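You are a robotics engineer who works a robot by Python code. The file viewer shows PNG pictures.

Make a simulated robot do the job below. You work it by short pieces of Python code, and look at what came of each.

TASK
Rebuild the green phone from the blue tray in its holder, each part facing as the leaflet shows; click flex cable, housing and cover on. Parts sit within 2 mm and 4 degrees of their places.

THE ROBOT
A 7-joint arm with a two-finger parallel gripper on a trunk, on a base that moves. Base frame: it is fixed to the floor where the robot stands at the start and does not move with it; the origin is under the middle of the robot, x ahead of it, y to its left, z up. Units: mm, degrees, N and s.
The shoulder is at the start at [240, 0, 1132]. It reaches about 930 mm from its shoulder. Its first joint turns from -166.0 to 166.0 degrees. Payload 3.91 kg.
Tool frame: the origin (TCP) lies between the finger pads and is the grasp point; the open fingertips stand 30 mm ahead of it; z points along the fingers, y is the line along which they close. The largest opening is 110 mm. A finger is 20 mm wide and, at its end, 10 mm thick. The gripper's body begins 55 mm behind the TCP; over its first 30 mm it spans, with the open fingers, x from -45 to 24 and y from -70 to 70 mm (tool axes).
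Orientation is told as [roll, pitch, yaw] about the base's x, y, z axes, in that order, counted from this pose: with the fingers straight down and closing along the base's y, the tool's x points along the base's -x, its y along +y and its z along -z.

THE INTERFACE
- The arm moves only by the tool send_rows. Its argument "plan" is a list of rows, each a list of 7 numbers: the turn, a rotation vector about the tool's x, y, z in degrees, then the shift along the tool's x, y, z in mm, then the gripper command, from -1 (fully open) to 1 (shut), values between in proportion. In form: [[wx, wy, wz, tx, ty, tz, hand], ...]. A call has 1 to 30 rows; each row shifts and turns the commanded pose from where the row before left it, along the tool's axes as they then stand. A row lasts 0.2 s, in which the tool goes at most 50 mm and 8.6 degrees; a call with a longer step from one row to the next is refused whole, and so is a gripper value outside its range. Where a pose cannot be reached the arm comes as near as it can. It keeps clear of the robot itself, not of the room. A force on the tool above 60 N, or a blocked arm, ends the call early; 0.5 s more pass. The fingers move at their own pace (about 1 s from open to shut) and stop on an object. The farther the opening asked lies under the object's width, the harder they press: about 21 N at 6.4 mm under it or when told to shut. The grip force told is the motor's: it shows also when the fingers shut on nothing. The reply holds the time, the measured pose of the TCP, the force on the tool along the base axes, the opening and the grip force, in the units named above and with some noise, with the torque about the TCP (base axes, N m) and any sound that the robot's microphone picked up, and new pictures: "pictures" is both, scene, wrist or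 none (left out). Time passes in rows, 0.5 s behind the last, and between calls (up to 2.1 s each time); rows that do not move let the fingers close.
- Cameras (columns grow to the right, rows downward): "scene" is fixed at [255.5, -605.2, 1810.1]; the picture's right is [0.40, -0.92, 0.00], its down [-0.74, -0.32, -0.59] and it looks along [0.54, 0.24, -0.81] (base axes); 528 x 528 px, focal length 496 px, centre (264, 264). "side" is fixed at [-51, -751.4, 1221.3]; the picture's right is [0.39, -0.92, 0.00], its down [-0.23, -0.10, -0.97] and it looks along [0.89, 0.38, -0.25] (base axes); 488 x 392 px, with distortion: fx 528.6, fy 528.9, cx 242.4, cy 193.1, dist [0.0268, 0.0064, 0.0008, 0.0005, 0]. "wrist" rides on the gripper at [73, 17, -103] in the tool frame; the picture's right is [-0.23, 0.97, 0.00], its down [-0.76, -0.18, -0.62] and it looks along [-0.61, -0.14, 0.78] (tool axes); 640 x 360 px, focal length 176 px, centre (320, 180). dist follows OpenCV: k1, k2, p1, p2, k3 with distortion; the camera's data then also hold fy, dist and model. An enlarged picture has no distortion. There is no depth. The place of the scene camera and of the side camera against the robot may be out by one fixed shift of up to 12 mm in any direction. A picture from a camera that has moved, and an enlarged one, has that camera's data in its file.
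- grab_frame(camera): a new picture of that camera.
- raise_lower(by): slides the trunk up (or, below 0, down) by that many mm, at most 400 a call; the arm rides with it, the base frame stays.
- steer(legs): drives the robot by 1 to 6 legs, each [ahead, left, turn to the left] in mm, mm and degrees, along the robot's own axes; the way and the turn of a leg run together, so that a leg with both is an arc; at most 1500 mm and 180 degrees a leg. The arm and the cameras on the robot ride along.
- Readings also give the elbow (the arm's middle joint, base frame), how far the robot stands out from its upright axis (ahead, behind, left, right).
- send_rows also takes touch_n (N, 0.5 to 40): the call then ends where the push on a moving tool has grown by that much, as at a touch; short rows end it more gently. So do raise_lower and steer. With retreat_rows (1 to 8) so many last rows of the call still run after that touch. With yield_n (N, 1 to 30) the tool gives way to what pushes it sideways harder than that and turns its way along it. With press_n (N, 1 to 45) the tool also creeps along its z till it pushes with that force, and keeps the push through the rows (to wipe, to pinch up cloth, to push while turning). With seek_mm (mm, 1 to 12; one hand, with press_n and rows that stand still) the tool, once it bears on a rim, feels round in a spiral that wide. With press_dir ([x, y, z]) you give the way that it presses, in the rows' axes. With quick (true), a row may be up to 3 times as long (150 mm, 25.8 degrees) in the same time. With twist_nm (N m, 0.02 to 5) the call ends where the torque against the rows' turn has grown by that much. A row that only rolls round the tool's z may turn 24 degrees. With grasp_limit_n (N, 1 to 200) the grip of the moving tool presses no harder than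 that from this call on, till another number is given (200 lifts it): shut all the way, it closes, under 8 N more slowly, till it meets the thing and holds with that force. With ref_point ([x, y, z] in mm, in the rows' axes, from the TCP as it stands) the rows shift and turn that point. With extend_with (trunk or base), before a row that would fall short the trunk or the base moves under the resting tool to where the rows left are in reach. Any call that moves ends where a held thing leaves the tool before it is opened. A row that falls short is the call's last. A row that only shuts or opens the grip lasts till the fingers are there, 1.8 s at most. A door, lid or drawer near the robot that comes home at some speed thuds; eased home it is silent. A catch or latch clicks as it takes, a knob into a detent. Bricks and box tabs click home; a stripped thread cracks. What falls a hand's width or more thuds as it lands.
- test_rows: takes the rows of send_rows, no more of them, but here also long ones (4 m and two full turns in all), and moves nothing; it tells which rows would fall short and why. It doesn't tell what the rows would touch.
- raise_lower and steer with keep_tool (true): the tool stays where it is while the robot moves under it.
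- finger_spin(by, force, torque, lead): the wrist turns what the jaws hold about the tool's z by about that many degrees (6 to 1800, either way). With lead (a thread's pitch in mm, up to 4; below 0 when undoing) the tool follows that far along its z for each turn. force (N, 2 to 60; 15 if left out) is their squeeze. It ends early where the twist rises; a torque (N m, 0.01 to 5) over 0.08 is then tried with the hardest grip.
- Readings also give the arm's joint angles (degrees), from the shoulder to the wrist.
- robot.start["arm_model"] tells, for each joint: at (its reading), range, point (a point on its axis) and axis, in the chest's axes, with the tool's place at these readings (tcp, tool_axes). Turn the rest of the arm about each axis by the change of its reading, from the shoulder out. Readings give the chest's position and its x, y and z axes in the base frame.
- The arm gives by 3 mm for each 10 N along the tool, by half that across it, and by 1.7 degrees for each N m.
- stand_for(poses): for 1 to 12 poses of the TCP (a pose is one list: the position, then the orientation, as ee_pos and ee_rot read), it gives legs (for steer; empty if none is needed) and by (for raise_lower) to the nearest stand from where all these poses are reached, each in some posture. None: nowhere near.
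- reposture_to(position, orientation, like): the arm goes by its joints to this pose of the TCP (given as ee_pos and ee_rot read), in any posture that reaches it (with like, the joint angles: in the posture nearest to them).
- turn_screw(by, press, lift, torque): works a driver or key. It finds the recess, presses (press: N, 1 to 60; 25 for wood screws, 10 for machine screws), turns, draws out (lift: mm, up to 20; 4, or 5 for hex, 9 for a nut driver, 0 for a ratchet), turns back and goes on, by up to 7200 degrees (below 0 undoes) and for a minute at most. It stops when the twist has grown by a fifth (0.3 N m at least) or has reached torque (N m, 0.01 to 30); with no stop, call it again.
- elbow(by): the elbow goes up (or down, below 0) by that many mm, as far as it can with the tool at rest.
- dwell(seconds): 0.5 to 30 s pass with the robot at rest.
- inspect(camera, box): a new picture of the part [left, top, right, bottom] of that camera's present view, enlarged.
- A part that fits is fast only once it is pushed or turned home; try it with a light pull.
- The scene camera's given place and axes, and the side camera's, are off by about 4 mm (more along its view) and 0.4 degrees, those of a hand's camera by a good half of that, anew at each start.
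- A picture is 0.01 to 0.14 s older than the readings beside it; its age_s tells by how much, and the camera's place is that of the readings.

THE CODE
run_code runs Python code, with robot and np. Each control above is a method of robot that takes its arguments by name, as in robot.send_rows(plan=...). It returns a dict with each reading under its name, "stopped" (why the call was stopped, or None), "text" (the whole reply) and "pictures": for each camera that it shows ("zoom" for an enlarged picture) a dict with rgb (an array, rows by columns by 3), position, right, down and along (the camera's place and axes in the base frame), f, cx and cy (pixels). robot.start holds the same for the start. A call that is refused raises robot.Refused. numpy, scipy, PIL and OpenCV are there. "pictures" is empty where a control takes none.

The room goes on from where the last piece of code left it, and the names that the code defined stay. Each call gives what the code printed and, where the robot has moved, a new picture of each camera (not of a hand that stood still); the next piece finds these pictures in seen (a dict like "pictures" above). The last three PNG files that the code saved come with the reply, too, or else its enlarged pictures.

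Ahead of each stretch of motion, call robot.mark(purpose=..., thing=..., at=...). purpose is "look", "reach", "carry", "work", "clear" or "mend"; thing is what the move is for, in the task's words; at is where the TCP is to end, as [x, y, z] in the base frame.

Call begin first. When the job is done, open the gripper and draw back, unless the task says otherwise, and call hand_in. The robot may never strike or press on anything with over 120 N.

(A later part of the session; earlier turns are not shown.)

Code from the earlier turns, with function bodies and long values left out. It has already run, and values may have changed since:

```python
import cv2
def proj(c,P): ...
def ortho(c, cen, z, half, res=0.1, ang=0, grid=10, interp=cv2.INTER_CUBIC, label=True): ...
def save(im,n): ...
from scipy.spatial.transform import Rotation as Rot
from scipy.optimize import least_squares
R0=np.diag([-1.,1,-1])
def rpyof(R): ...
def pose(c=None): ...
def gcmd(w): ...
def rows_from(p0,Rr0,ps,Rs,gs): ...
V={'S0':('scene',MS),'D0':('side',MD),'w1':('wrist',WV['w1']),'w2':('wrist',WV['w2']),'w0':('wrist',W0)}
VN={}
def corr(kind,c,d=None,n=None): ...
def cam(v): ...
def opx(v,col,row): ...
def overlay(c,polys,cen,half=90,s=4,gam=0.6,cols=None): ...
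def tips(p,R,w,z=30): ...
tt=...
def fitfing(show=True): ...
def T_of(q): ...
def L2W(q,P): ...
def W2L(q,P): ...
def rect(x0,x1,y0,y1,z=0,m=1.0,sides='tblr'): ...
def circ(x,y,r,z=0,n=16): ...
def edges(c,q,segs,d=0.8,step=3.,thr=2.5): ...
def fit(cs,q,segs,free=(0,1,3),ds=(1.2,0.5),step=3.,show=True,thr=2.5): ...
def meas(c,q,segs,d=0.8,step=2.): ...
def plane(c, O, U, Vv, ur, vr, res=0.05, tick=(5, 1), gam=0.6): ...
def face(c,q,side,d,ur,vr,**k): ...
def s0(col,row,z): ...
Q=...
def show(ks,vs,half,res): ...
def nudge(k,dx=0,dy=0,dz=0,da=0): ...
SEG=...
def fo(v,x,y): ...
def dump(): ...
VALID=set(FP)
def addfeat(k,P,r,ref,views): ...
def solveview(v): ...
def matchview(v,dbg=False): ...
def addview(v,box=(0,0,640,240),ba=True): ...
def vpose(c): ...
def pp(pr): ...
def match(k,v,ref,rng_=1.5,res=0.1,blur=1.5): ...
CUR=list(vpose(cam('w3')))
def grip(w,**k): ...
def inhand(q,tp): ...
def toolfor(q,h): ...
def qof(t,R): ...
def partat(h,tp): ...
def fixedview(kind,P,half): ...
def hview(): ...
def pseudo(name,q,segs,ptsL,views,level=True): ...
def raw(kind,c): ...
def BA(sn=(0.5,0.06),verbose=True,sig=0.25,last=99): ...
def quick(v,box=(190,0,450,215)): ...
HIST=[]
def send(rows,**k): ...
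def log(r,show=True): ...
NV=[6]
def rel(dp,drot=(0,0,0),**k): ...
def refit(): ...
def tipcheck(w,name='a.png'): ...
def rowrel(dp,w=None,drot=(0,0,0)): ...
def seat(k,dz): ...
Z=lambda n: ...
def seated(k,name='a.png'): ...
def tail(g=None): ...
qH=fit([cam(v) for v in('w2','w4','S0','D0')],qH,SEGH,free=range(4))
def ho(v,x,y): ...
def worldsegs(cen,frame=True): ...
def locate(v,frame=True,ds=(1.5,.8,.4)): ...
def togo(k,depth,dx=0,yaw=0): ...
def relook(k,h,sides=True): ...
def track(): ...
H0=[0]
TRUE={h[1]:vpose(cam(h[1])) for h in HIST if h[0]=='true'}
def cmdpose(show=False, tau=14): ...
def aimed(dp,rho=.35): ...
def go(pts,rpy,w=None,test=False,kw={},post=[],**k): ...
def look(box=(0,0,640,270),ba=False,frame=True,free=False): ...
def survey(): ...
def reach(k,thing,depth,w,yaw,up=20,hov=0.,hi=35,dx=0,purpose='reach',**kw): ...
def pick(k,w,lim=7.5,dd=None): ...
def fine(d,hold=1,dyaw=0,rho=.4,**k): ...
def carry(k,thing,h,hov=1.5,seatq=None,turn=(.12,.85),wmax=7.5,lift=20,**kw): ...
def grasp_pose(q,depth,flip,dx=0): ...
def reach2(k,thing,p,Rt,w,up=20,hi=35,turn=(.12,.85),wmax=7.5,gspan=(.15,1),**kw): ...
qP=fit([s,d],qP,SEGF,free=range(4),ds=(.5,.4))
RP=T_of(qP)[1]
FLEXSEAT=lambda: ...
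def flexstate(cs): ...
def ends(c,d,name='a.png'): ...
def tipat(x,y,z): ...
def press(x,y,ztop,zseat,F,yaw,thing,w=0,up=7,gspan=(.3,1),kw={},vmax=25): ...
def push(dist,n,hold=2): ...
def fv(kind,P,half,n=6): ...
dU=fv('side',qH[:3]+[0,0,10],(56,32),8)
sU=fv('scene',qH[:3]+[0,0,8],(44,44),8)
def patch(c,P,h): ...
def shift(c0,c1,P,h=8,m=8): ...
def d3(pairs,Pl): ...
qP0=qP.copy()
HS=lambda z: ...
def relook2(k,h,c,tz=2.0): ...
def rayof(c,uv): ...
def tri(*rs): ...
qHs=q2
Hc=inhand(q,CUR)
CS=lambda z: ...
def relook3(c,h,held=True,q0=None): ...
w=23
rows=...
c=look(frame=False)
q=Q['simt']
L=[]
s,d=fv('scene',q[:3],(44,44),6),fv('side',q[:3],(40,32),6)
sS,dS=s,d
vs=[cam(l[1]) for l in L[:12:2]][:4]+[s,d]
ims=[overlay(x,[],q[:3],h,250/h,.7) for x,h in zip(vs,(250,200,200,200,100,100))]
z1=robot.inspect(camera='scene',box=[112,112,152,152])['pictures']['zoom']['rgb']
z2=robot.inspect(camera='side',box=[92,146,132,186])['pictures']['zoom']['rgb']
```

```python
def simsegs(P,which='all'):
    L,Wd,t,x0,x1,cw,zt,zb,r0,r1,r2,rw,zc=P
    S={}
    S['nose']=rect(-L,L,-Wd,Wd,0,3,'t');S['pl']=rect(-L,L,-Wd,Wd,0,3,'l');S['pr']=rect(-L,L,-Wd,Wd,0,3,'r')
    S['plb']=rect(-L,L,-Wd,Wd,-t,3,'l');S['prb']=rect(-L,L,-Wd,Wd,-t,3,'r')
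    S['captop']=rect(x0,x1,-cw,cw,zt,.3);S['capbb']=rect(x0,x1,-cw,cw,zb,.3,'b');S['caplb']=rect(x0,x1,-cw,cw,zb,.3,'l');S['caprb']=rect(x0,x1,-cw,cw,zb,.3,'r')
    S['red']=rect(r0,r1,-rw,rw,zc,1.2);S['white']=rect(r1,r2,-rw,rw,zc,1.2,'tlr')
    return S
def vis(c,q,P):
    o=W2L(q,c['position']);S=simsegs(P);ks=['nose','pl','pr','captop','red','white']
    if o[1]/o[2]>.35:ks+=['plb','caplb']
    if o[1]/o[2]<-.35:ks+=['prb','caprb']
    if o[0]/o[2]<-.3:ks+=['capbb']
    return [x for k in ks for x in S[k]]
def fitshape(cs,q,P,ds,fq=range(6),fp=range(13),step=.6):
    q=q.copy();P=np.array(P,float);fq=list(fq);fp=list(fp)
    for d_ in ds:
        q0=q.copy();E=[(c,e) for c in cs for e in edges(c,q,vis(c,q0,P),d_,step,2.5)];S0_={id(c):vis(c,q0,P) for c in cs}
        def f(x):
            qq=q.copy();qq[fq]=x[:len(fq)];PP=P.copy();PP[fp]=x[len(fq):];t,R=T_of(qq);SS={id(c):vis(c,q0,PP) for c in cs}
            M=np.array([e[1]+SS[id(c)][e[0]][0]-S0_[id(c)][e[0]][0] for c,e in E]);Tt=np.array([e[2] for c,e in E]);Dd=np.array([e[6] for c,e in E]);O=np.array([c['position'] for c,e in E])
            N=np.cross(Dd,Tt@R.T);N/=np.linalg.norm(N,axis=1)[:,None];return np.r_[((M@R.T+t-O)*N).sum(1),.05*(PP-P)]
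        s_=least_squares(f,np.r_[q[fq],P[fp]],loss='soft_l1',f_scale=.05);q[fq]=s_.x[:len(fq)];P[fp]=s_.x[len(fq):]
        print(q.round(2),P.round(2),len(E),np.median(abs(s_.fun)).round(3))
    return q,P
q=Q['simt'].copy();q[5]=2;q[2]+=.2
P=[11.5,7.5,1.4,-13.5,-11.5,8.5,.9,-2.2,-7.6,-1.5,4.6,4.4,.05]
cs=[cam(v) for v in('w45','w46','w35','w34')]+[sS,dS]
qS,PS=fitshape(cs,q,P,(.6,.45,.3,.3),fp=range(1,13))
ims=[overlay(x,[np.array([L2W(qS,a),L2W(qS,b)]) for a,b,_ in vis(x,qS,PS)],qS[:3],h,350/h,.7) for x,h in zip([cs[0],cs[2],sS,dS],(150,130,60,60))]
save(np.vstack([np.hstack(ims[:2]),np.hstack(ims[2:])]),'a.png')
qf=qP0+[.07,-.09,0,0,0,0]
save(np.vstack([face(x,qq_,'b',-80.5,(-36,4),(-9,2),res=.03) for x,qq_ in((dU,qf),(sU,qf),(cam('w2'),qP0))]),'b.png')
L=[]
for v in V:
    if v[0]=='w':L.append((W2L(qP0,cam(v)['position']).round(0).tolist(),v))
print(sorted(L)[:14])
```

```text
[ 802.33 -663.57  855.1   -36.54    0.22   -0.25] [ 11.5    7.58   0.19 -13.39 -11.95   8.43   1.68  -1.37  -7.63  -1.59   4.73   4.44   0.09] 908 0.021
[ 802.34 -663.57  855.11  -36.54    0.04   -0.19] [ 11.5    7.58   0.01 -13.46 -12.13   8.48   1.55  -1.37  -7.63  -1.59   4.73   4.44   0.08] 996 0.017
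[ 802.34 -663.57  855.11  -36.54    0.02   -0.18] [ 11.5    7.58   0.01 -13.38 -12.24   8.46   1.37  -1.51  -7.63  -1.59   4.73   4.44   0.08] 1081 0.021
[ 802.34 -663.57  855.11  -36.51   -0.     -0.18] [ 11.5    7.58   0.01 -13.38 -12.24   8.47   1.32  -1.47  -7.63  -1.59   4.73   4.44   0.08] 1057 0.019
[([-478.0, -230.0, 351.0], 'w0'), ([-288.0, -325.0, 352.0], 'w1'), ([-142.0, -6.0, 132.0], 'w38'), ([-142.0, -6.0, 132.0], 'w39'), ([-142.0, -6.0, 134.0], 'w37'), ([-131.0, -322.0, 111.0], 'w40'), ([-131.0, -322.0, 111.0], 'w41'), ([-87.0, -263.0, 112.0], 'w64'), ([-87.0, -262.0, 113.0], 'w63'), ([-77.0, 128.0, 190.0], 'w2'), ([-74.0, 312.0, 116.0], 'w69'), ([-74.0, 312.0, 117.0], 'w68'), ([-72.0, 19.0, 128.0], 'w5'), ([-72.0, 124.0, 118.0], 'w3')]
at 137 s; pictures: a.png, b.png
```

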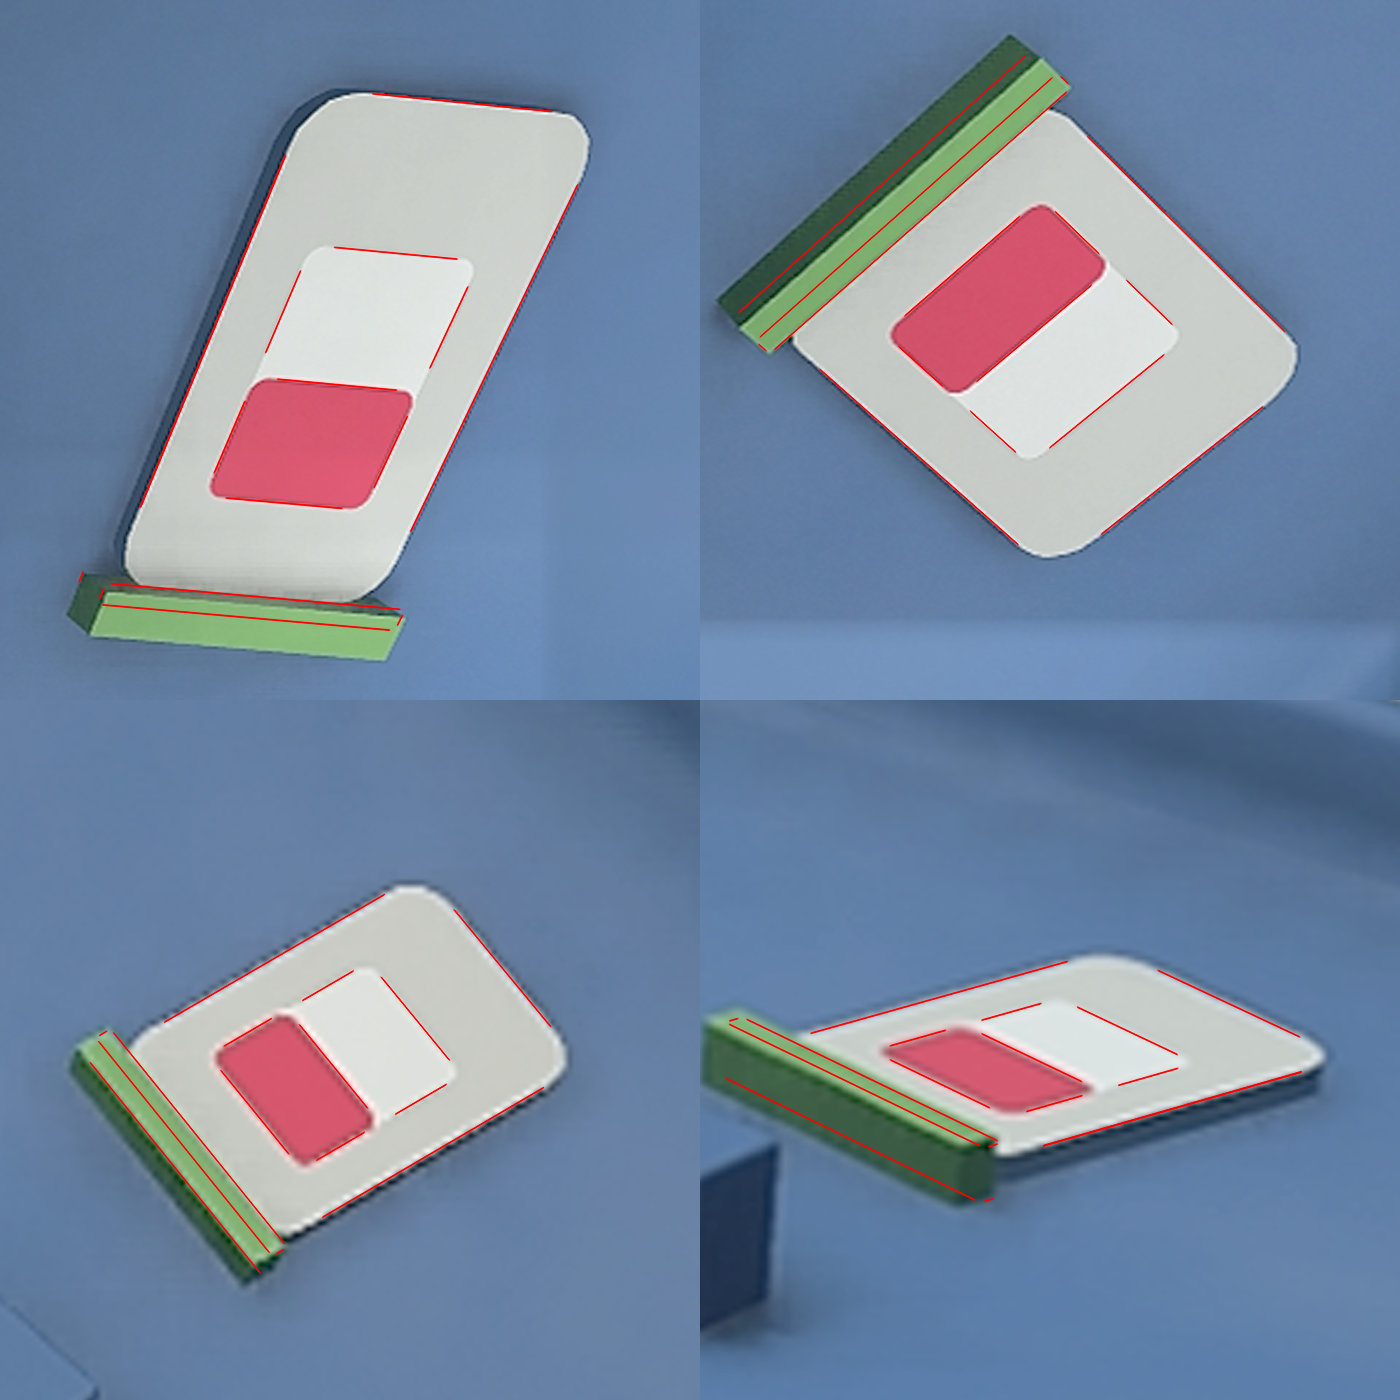

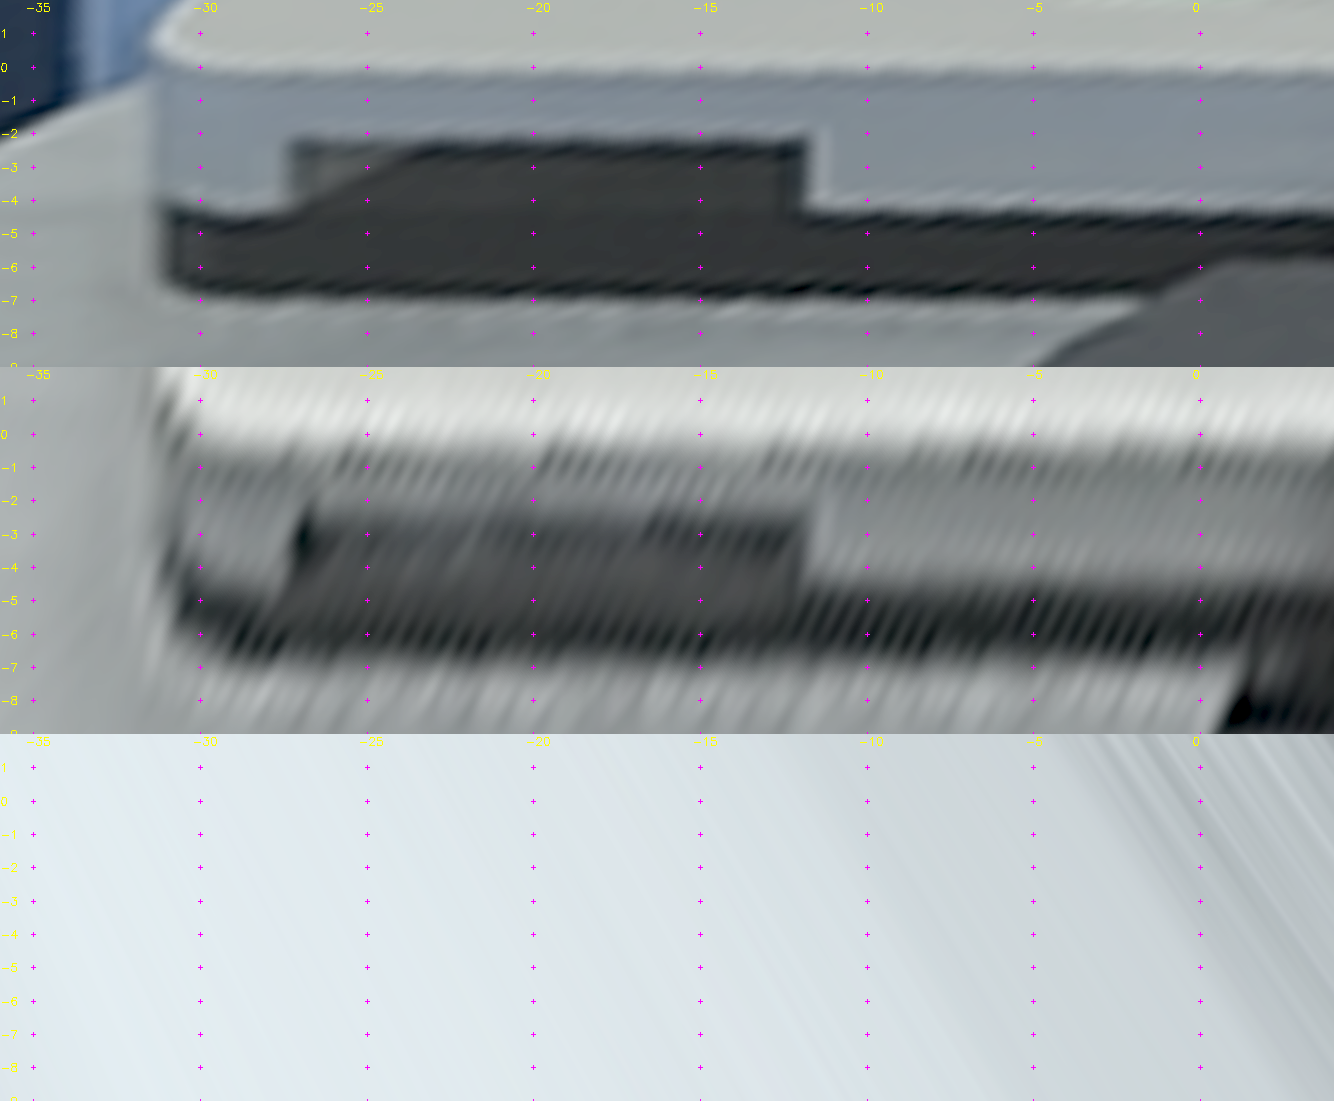

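```python
q=qS.copy();q[4:]=0
P=[11.5,7.5,1.5,-14.5,-12.5,8.5,1.5,-1.5,-7.63,-1.59,4.73,4.44,.08]
qS,PS=fitshape(cs,q,P,(.3,.25,.2),fq=range(4),fp=range(1,13))
Rc=None;last=None;acc=np.zeros(3);ar=np.zeros(3);nr=0;F=0;F0=0
for h in HIST[H0[0]:]:
    if h[0]=='true':
        p,R=vpose(cam(h[1]))
        if last is not None and np.linalg.norm(acc)<25 and nr<=12:
            dr=np.degrees(Rot.from_matrix(R@last[1].T).as_rotvec())
            print(h[1],'t',tt,'n',nr,'cmd',acc.round(2),ar.round(2),'| err',(p-last[0]-acc).round(2),(dr-ar).round(2),'F',round(F0,1),round(F,1))
        last=(p,R);Rc=R.copy();acc=np.zeros(3);ar=np.zeros(3);nr=0;F0=F
    elif Rc is not None:
        for row in h[1]:acc=acc+Rc@row[3:6];ar=ar+Rc@row[:3];Rc=Rc@Rot.from_rotvec(np.radians(row[:3])).as_matrix();nr+=1
        F=np.linalg.norm(h[2].get('mean force',h[2]['ft_force']));tt=h[2]['time']
```

```text
[ 802.35 -663.58  855.11  -36.51    0.      0.  ] [ 11.5    7.58   1.52 -14.93 -12.56   8.47   1.69  -1.45  -7.65  -1.61   4.72   4.44   0.07] 1127 0.016
[ 802.35 -663.58  855.11  -36.49    0.      0.  ] [ 11.5    7.58   1.51 -14.96 -12.58   8.46   1.72  -1.46  -7.65  -1.61   4.72   4.44   0.07] 1337 0.016
[ 802.35 -663.58  855.11  -36.49    0.      0.  ] [ 11.5    7.58   1.51 -14.96 -12.58   8.46   1.72  -1.46  -7.65  -1.61   4.72   4.44   0.07] 1338 0.016
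w7 t 12.2 n 2 cmd [-0.7   0.45 -1.  ] [0. 0. 0.] | err [ 0.62 -0.33  0.74] [ 0.   -0.06 -0.  ] F 0 2.6
w8 t 12.5 n 1 cmd [-0.6  0.3  0.1] [ 0.  0. -0.] | err [ 0.31  0.17 -0.43] [0.06 0.15 0.03] F 2.6 1.5
w10 t 16.3 n 2 cmd [ 0.58  1.07 -1.65] [ 0.  0. -0.] | err [-0.1   0.3   0.69] [ 0.01 -0.02 -0.  ] F 0.8 0.2
w11 t 17.8 n 2 cmd [-0.  -0.2 -0.6] [0. 0. 0.] | err [ 0.1   0.11 -0.58] [ 0.01  0.03 -0.01] F 0.2 1.3
w13 t 21.2 n 4 cmd [ 1.16 -0.59 -1.5 ] [0. 0. 0.] | err [0.25 0.02 0.61] [ 0.02 -0.01 -0.02] F 0.2 0.5
w14 t 22.1 n 4 cmd [-0.07 -0.03 -2.3 ] [0. 0. 0.] | err [-0.1   0.09  0.18] [-0.02 -0.05  0.02] F 0.5 1.3
w15 t 22.9 n 1 cmd [0. 0. 0.] [0. 0. 0.] | err [ 0.1   0.4  -0.03] [ 0.01 -0.08  0.02] F 1.3 2.3
w17 t 27.3 n 3 cmd [-0.65  0.98 -2.31] [0. 0. 0.] | err [-1.01  0.39  0.11] [ 0.01  0.02 -0.02] F 0.5 1.0
w19 t 31.2 n 3 cmd [-0.54  0.01 -2.7 ] [0. 0. 0.] | err [0.47 0.08 0.2 ] [-0.   -0.01  0.02] F 0.7 0.4
w20 t 31.9 n 3 cmd [-0.4  -0.05 -0.3 ] [0. 0. 0.] | err [ 0.76 -0.89 -0.88] [-0.01 -0.01 -0.01] F 0.4 0.5
w21 t 32.6 n 3 cmd [-0.38  0.69 -1.62] [0. 0. 0.] | err [-0.01  0.31  0.64] [-0.  0.  0.] F 0.5 0.5
w22 t 33.4 n 1 cmd [0. 0. 0.] [0. 0. 0.] | err [-0.03 -0.04 -0.07] [-0.01 -0.01 -0.51] F 0.5 0.7
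w25 t 39.2 n 1 cmd [0. 0. 0.] [0. 0. 0.] | err [ 0.11 -0.06 -0.19] [-0.    0.01 -0.01] F 0.2 0.1
w27 t 42.4 n 4 cmd [-0.09  0.43 -2.46] [0. 0. 0.] | err [-0.3   0.43  0.2 ] [-0.01 -0.03 -0.02] F 0.6 1.0
w28 t 43.2 n 1 cmd [0. 0. 0.] [0. 0. 0.] | err [-0.01  0.02 -0.27] [ 0. -0.  0.] F 1.0 0.2
w30 t 46.8 n 1 cmd [0. 0. 0.] [0. 0. 0.] | err [0.01 0.07 0.14] [-0.   -0.01 -0.  ] F 0.2 0.4
w32 t 50.0 n 4 cmd [ 0.17  0.19 -2.88] [0. 0. 0.] | err [-0.14 -0.13  0.07] [ 0.02 -0.02  0.02] F 0.8 0.5
w33 t 50.6 n 1 cmd [0. 0. 0.] [0. 0. 0.] | err [-0.1   0.06  0.16] [-0.27 -0.17  0.02] F 0.5 0.4
w35 t 55.5 n 4 cmd [ 0.69  0.2  -9.92] [0. 0. 0.] | err [0.41 0.46 0.41] [-0.01  0.06 -0.03] F 0.6 0.5
w36 t 56.6 n 1 cmd [0. 0. 0.] [0. 0. 0.] | err [0.09 0.88 0.05] [ 0. -0. -0.] F 0.5 0.4
w38 t 61.5 n 4 cmd [ 0.02 -0.1  -3.09] [0. 0. 0.] | err [0.03 0.03 1.03] [ 0.01 -0.    0.  ] F 0.6 0.8
w39 t 62.1 n 1 cmd [0. 0. 0.] [0. 0. 0.] | err [0.02 0.01 0.01] [-0.01 -0.   -0.  ] F 0.8 0.3
w41 t 67.1 n 1 cmd [0. 0. 0.] [0. 0. 0.] | err [ 0.12  0.09 -0.23] [ 0.   -0.    0.01] F 0.7 0.3
w43 t 73.7 n 4 cmd [ 0.16  0.15 -2.06] [0. 0. 0.] | err [-0.15 -0.13 -0.1 ] [-0.01 -0.03 -0.02] F 1.3 0.6
w44 t 74.5 n 1 cmd [0. 0. 0.] [0. 0. 0.] | err [-0.03 -0.03 -0.02] [0.   0.01 0.01] F 0.6 0.1
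w46 t 78.7 n 1 cmd [0. 0. 0.] [0. 0. 0.] | err [ 0.23  0.21 -0.24] [-0.01  0.01  0.01] F 0.7 0.3
w48 t 82.7 n 4 cmd [ 0.59  0.3  -2.  ] [0. 0. 0.] | err [ 0.32 -0.11  1.84] [ 0.06  0.03 -0.  ] F 1.0 0.9
w49 t 83.6 n 4 cmd [-0.06  0.02 -1.  ] [0. 0. 0.] | err [-0.22  0.42 -0.57] [-0.02 -0.09 -0.05] F 0.9 2.9
w50 t 84.4 n 1 cmd [0. 0. 0.] [0. 0. 0.] | err [-0.14  0.3  -0.01] [ 0.01 -0.01  0.01] F 2.9 2.7
w52 t 88.1 n 1 cmd [0. 0. 0.] [0. 0. 0.] | err [-0.07  0.42 -0.27] [ 0.06 -0.01 -0.05] F 0.4 0.2
w54 t 91.5 n 4 cmd [ 0.2   0.25 -1.87] [0. 0. 0.] | err [-0.12 -0.3  -0.12] [ 0.01 -0.01  0.01] F 0.7 0.8
w55 t 92.3 n 1 cmd [0. 0. 0.] [0. 0. 0.] | err [-0.48  0.93  0.01] [-0.03 -0.06 -0.04] F 0.8 0.3
w59 t 102.0 n 9 cmd [ -0.02  -0.04 -10.8 ] [0. 0. 0.] | err [-0.18  0.75  7.05] [-0.11 -0.06  0.  ] F 0.9 15.8
w60 t 103.1 n 3 cmd [ 0.01  0.09 15.  ] [0. 0. 0.] | err [-0.04 -0.34 -7.57] [0.09 0.01 0.04] F 15.8 1.0
w61 t 105.4 n 11 cmd [ -0.02  -0.08 -19.5 ] [0. 0. 0.] | err [-0.16  0.23 11.92] [-0.06 -0.25  0.03] F 1.0 24.0
w64 t 115.3 n 2 cmd [-0.34 -0.06 -0.61] [0. 0. 0.] | err [-0.31 -0.55 -0.38] [ 0.08  0.11 -0.01] F 0.6 0.6
w66 t 121.1 n 4 cmd [-0.33 -0.15 -5.05] [-0.   -0.   -0.07] | err [-0.03  0.08  0.1 ] [-0.06 -0.01  0.03] F 1.2 1.6
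w67 t 122.8 n 8 cmd [ -0.21  -0.24 -12.  ] [0. 0. 0.] | err [-0.07  0.11 10.35] [-0.16 -0.15  0.06] F 1.6 22.0
w69 t 128.8 n 2 cmd [-0.   -0.   -0.71] [0. 0. 0.] | err [-0.25 -0.14 -0.55] [-0.15 -0.08  0.04] F 0.6 1.0
w71 t 133.2 n 3 cmd [ 0.24  0.1  -2.42] [-0.04 -0.22 -0.22] | err [ 0.05  0.05 -0.02] [ 0.25 -0.3  -0.29] F 1.0 1.5
w72 t 134.1 n 2 cmd [-0.23 -0.12 -0.  ] [0.   0.   0.12] | err [ 0.25  0.12 -0.01] [-0.01  0.   -0.12] F 1.5 0.8
at 137 s; pictures: none, as the robot has not moved
```

```python
Q['simt']=qS.copy();S_=simsegs(PS);SEG['simt']=[x for k in('nose','pl','pr','captop','red','white') for x in S_[k]]
save(np.hstack([ortho(x,L2W(qS,[-20,0,0])[:2],860.6,(25,22),res=.1,ang=qS[3],grid=5) for x in(sS,cam('w35'),cam('w45'))]),'a.png')
```

```text
at 137 s; pictures: a.png
```

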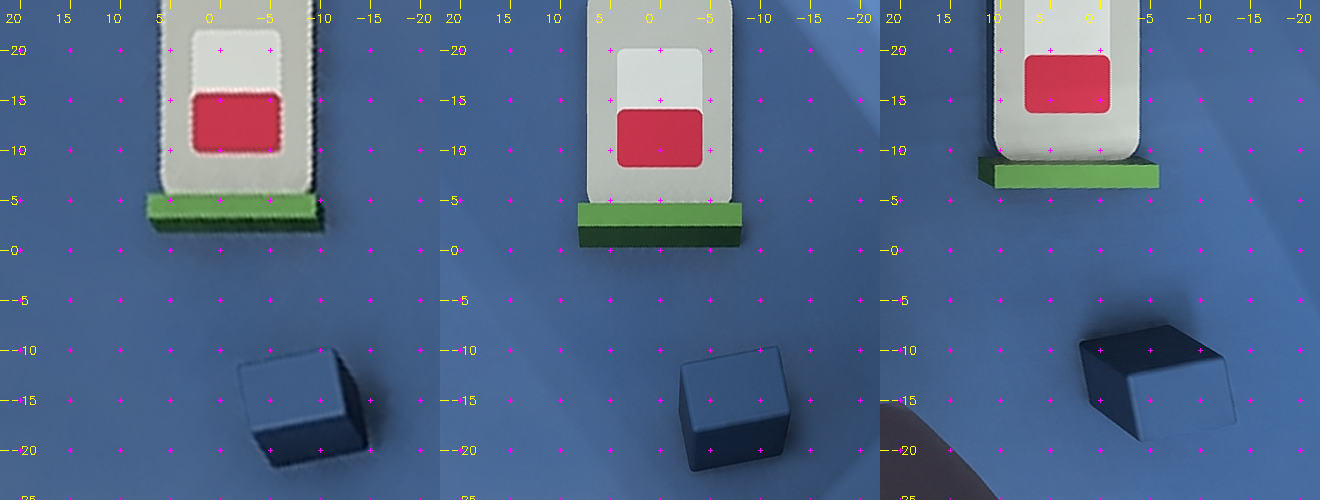

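```python
p,Rt=grasp_pose(Q['simt'],0.3,False,-17.3);w=23
robot.mark(purpose='reach',thing='SIM tray',at=(p-[0,0,.7]).round(1).tolist())
zt=CUR[0][2]+22
r=go([np.r_[cmdpose()[0][:2],zt],np.r_[p[:2],zt-3],p+[0,0,3]],rpyof(Rt),w,vmax=36,rad=17,turn=(.15,.85),post=tail(w))
c=look(free=True,frame=False)
q=fit([c],Q['simt'],SEG['simt'],free=range(4),ds=(.5,.3),step=1);print(' part seen',(q-Q['simt']).round(2))
h=inhand(Q['simt'],CUR);print(' part in tool',qof(h[0],R0.T@h[1]).round(2));cmdpose(5)
s,d=fv('scene',q[:3],(44,44),3),fv('side',q[:3],(40,32),3)
T_=tips(*CUR,23)
save(np.hstack([overlay(x,T_,L2W(q,[-12,0,0]),h,250/h,.7) for x,h in((c,200),(s,100),(d,80))]),'a.png')
save(overlay(d,T_,L2W(q,[-15,0,0]),70,8,.7)[250:850],'c.png')
s,d=fv('scene',qH[:3]+[0,0,8],(44,44),6),fv('side',qH[:3]+[0,0,10],(56,32),8);sC,dC=s,d
save(np.vstack([face(d,qHs,'r',-38,ur,(-8,5),res=.04,tick=(5,1)) for ur in((35,88),(-88,-35))]+[face(d,qP,'b',-80.5,(-40,13),(-9,5),res=.04)]),'b.png')
```

```text
t 140.8 stop None | cam [ 789.94 -653.95  883.55] [ -0.03  -0.11 -36.15] | F [-0.2, -0.3, 0.3] T [-0.02, -0.01, -0.02] open 23.2 0.0 [17.0, 88.0, 93.1, 66.4, 90.7, 86.2, 132.7] {}
  aim [ 788.44 -653.29  887.81    0.      0.    -36.49]
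  w74 edges 37 inl 37 med 0.045 noise [ 0.17  0.55  0.23  0.01 -0.01  0.01]
  true [ 790.13 -653.39  883.78   -0.02   -0.11  -36.14]
 fit [ 802.71 -664.04  854.19  -36.48    0.      0.  ] n 113 inl 112 med 0.008
 part seen [ 0.36 -0.46 -0.92  0.01  0.    0.  ]
 part in tool [-15.83  -1.01  28.7   -0.35   0.02   0.11]
w63 [ 0.23  0.26  0.57 -0.23  0.12 -0.05]
w65 [ 0.32  0.39 -0.61 -0.03 -0.12  0.02]
w68 [ 0.92 -0.09  0.78 -0.02 -0.02 -0.1 ]
w70 [-0.15 -0.06  0.12 -0.01  0.39  0.26]
w74 [ 1.35 -0.08 -0.89 -0.1  -0.07  0.3 ]
at 141 s; pictures: scene, wrist, side, a.png, c.png, b.png
```

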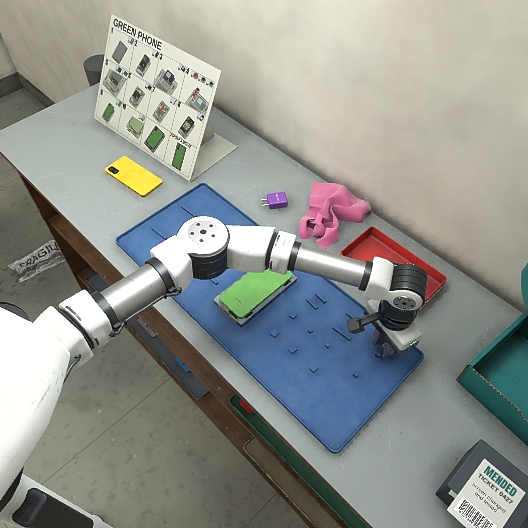

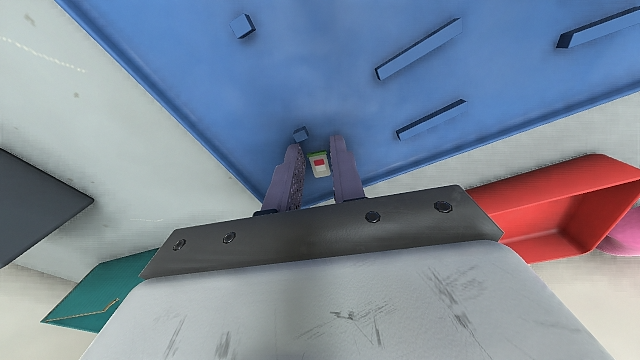

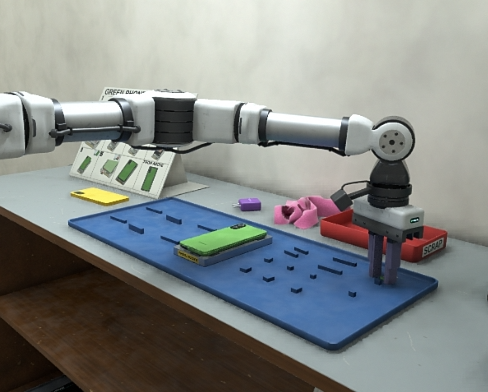

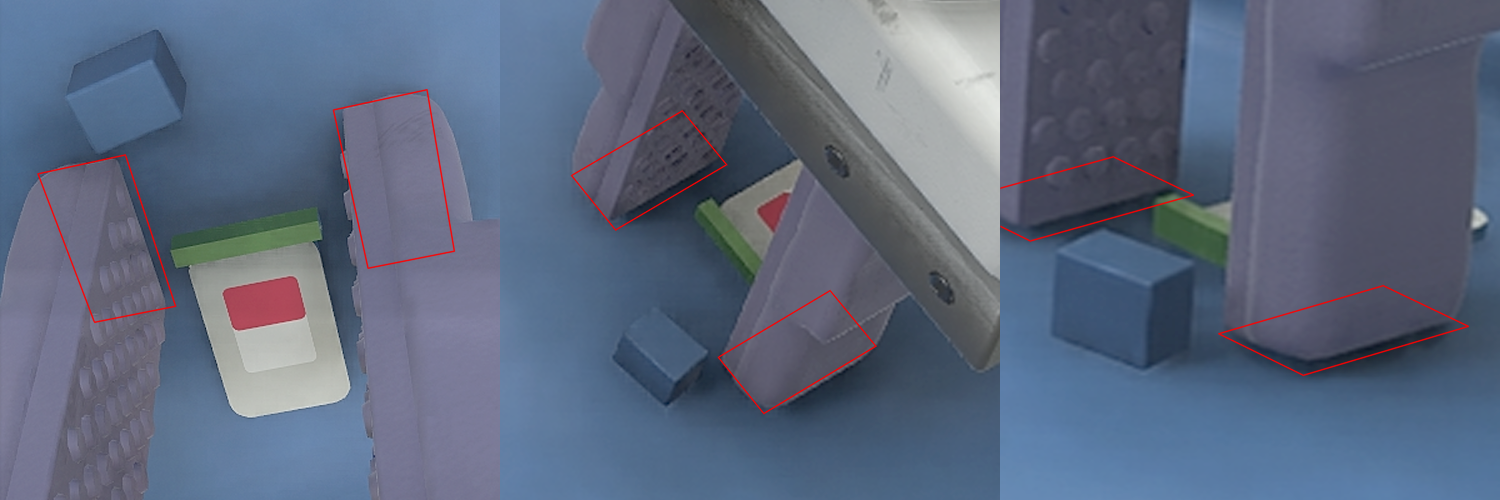

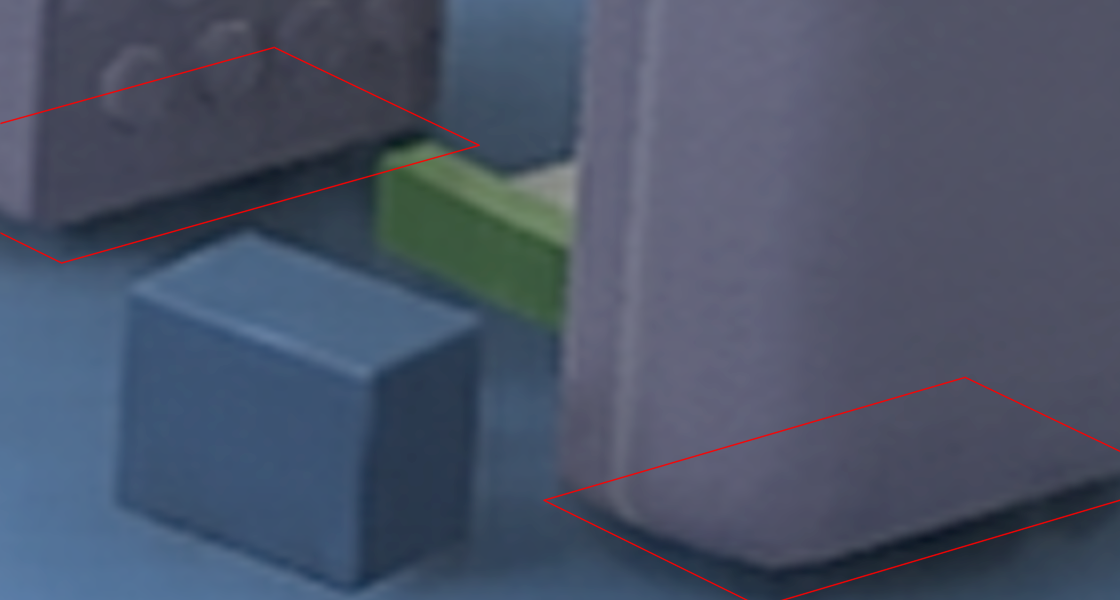

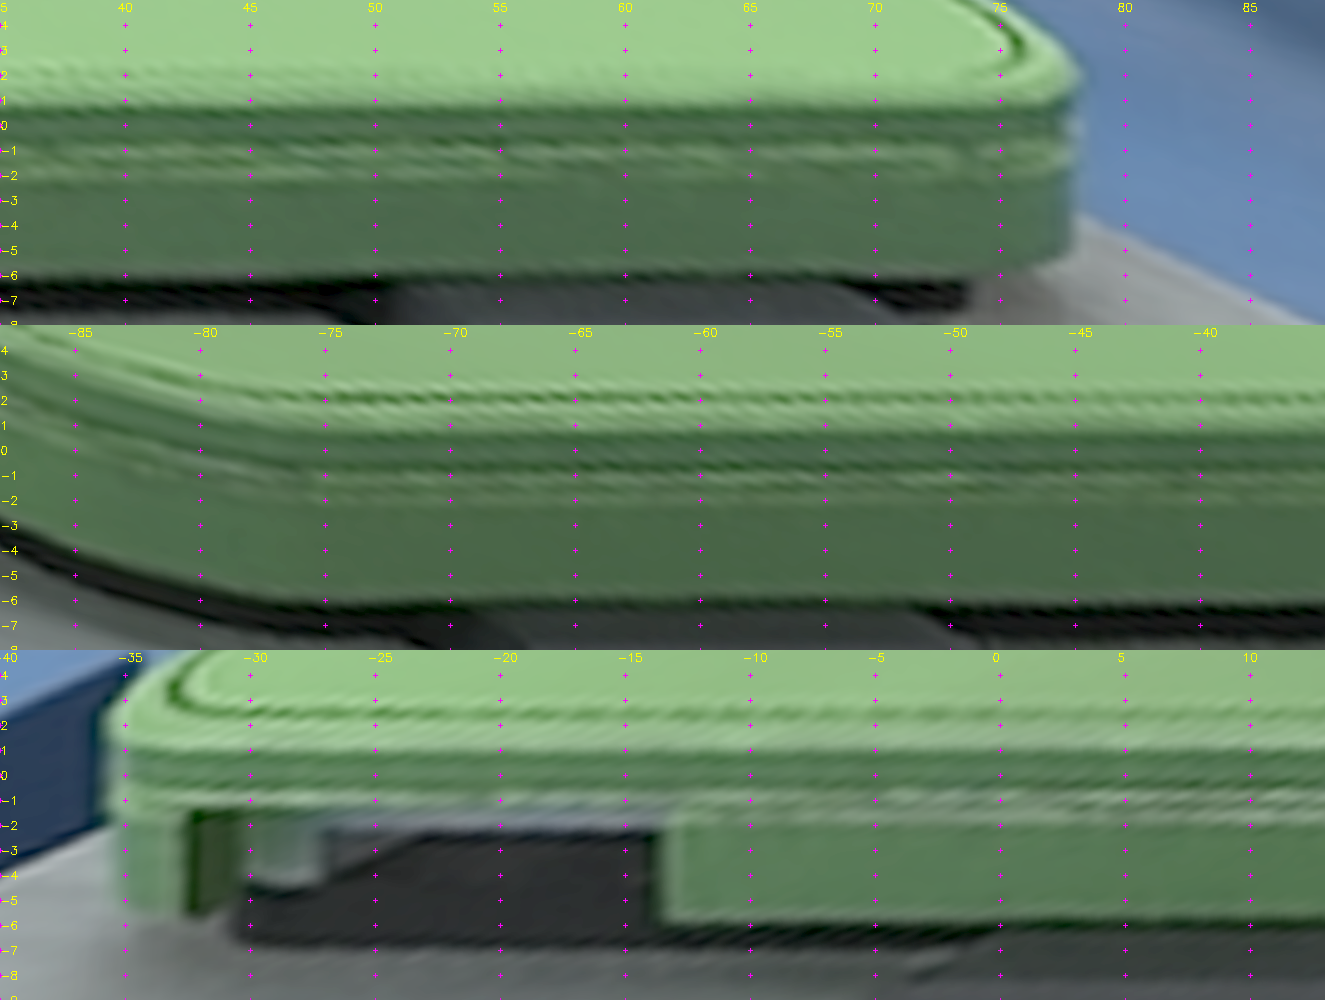

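```python
def fixsim(v):
    c=cam(v);q=fit([c],Q['simt'],SEG['simt'],free=range(3),ds=(.5,.3),step=1);VN[v][:3]-=(q-Q['simt'])[:3];c=cam(v);TRUE.pop(v,None);CUR[:]=vpose(c)
    h=inhand(Q['simt'],CUR);print(' true',pp(CUR),' part in tool',qof(h[0],R0.T@h[1]).round(2));return c,h
c,h=fixsim('w74')
dp=CUR[1]@np.array([h[0][0]+17.2,h[0][1],h[0][2]-29.05]);dp=aimed(dp,.75);print(dp.round(2))
r=send([rowrel(dp,None,(0,0,-.2))])
c=look(free=True,frame=False);c,h=fixsim('w%d'%NV[0])
d=fv('side',Q['simt'][:3],(40,32),3);T_=tips(*CUR,23.2)
save(np.hstack([overlay(x,T_,L2W(Q['simt'],[-12,0,0]),hh,350/hh,.7) for x,hh in((c,200),(d,80))]),'a.png')
```

```text
fit [ 802.71 -664.04  854.19  -36.49    0.      0.  ] n 113 inl 112 med 0.009
 true [ 789.77 -652.93  884.7    -0.02   -0.11  -36.14]  part in tool [-16.38  -1.17  29.62  -0.35   0.02   0.11]
[-1.08 -0.38 -0.6 ]
t 141.3 stop None | cam [ 789.48 -651.6   882.98] [  0.03  -0.15 -36.74] | F [0.7, 0.2, 0.5] T [0.03, -0.04, -0.01] open 23.4 0.7 [17.1, 88.0, 93.1, 66.5, 90.7, 86.2, 133.1] {}
  w75 edges 37 inl 36 med 0.016 noise [-0.5  -1.71  0.78 -0.04  0.   -0.02]
  true [ 788.96 -653.39  883.79    0.     -0.17  -36.75]
 fit [ 802.42 -663.64  854.95  -36.49    0.      0.  ] n 113 inl 112 med 0.01
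 true [ 788.89 -653.32  883.95    0.     -0.17  -36.75]  part in tool [-16.84  -0.16  28.89   0.26   0.     0.17]
at 141 s; pictures: scene, wrist, side, w.png, a.png
```

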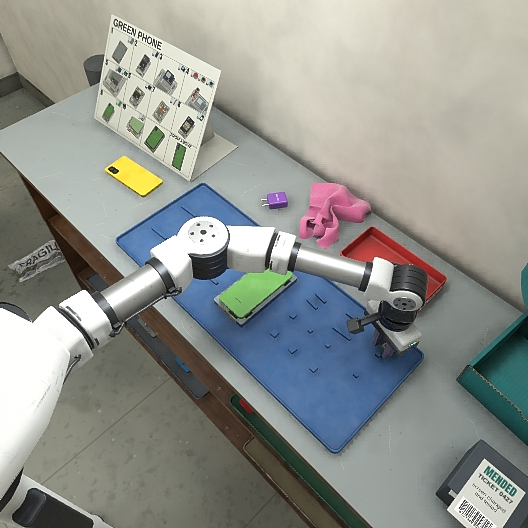

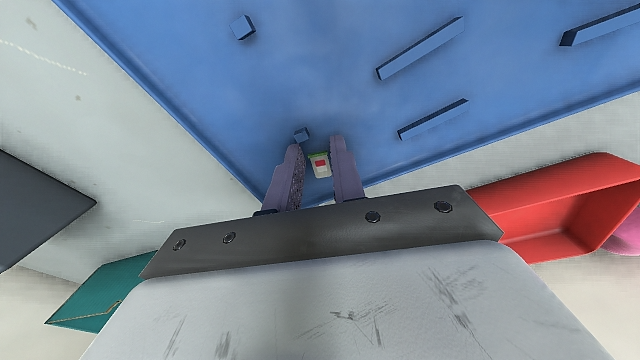

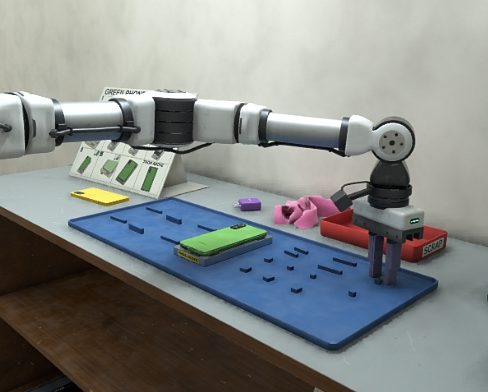

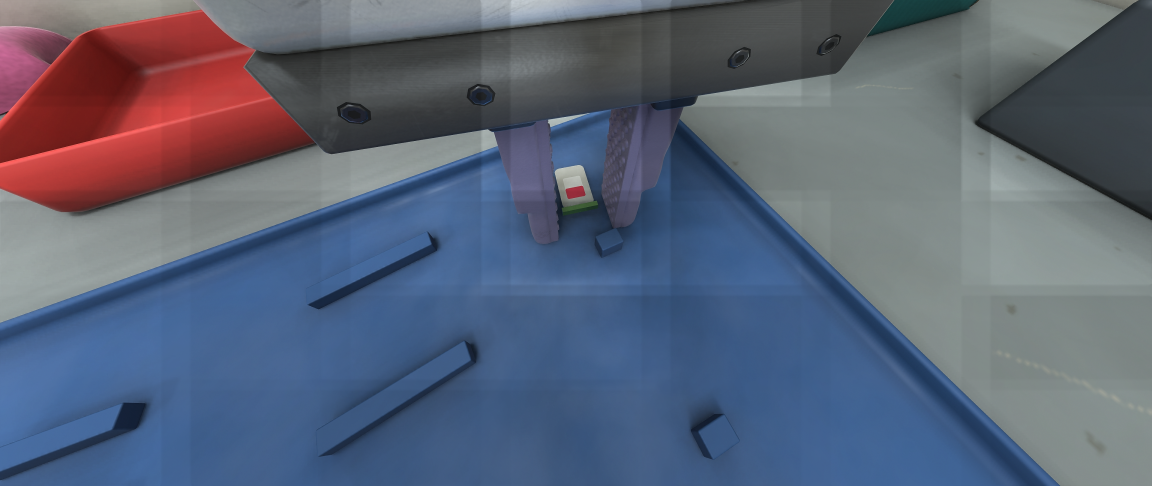

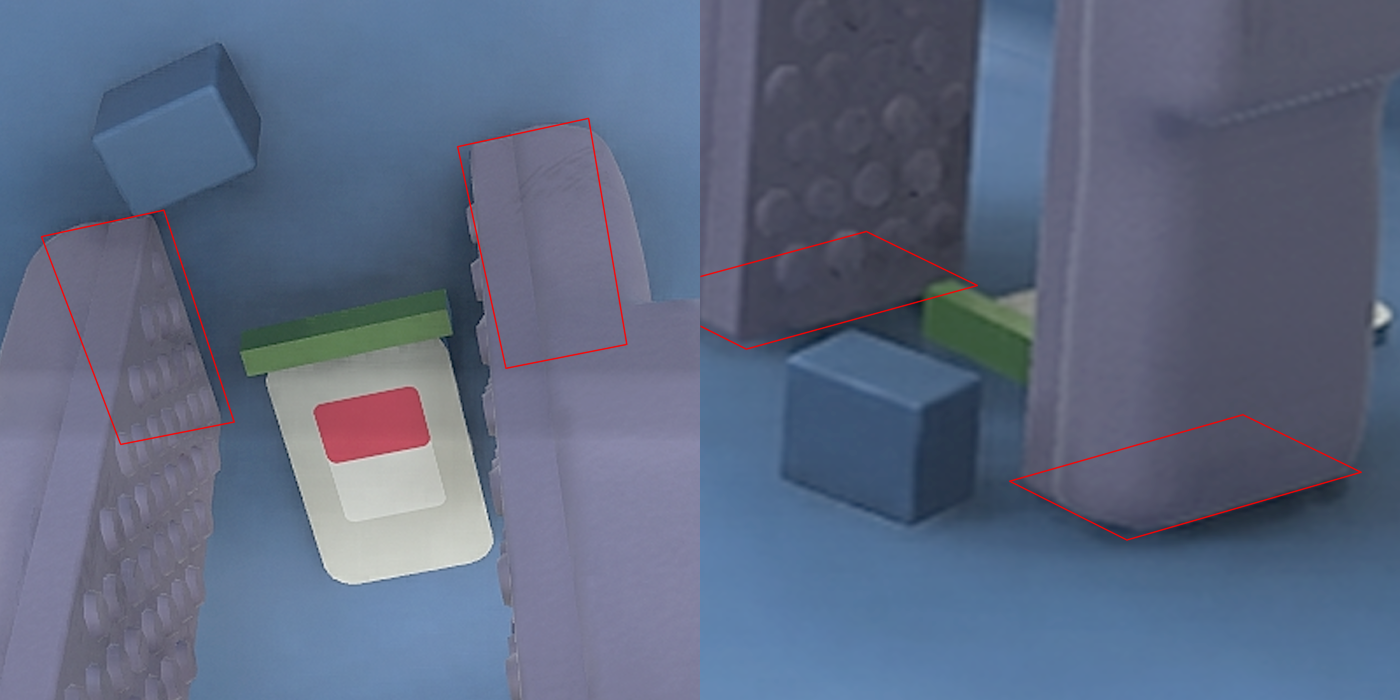

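```python
VALID.discard('simred')
r=grip(10.5,grasp_limit_n=10)
c=look(frame=False)
SEGV=[x for k in('nose','pr','captop','red','white') for x in S_[k]]+S_['capbb']
q=fit([c],Q['simt'],SEGV,free=range(4),ds=(.5,.3,.2),step=.7);Hs=inhand(q,CUR);print(' part in tool',qof(Hs[0],R0.T@Hs[1]).round(2))
q6=fit([c],q,SEGV,free=range(6),ds=(.3,.2),step=.7);h=inhand(q6,CUR);print(' 6dof',qof(h[0],R0.T@h[1]).round(2))
d=fv('side',Q['simt'][:3],(40,32),3)
PL=lambda q:[np.array([L2W(q,a),L2W(q,b)]) for a,b,_ in SEGV]
save(np.hstack([overlay(x,PL(qq_),L2W(Q['simt'],[-5,0,0]),hh,350/hh,.7) for x,hh,qq_ in((c,130,q),(d,80,Q['simt']))]),'a.png')
```

```text
t 142.6 stop None | cam [ 789.03 -651.86  883.08] [  0.08  -0.16 -36.76] | F [0.0, -0.1, 0.6] T [-0.02, -0.03, 0.01] open 16.4 10.6 [17.1, 88.0, 93.2, 66.6, 90.7, 86.2, 133.0] {'mean force': [0.03, 0.08, 0.01]}
  w76 edges 24 inl 21 med 0.05 noise [ 0.4  -0.13  0.45 -0.01 -0.01  0.  ]
  true [ 789.45 -652.    883.55    0.09   -0.17  -36.76]
 fit [ 802.6  -663.88  854.46  -36.08    0.      0.  ] n 109 inl 103 med 0.021
 part in tool [-17.55  -1.69  29.13   0.68  -0.08   0.17]
 fit [ 802.08 -663.19  855.68  -35.83    0.49    0.84] n 109 inl 105 med 0.009
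 6dof [-16.73  -1.44  27.91   0.92   0.41   1.01]
at 143 s; pictures: scene, wrist, side, w.png, a.png
```

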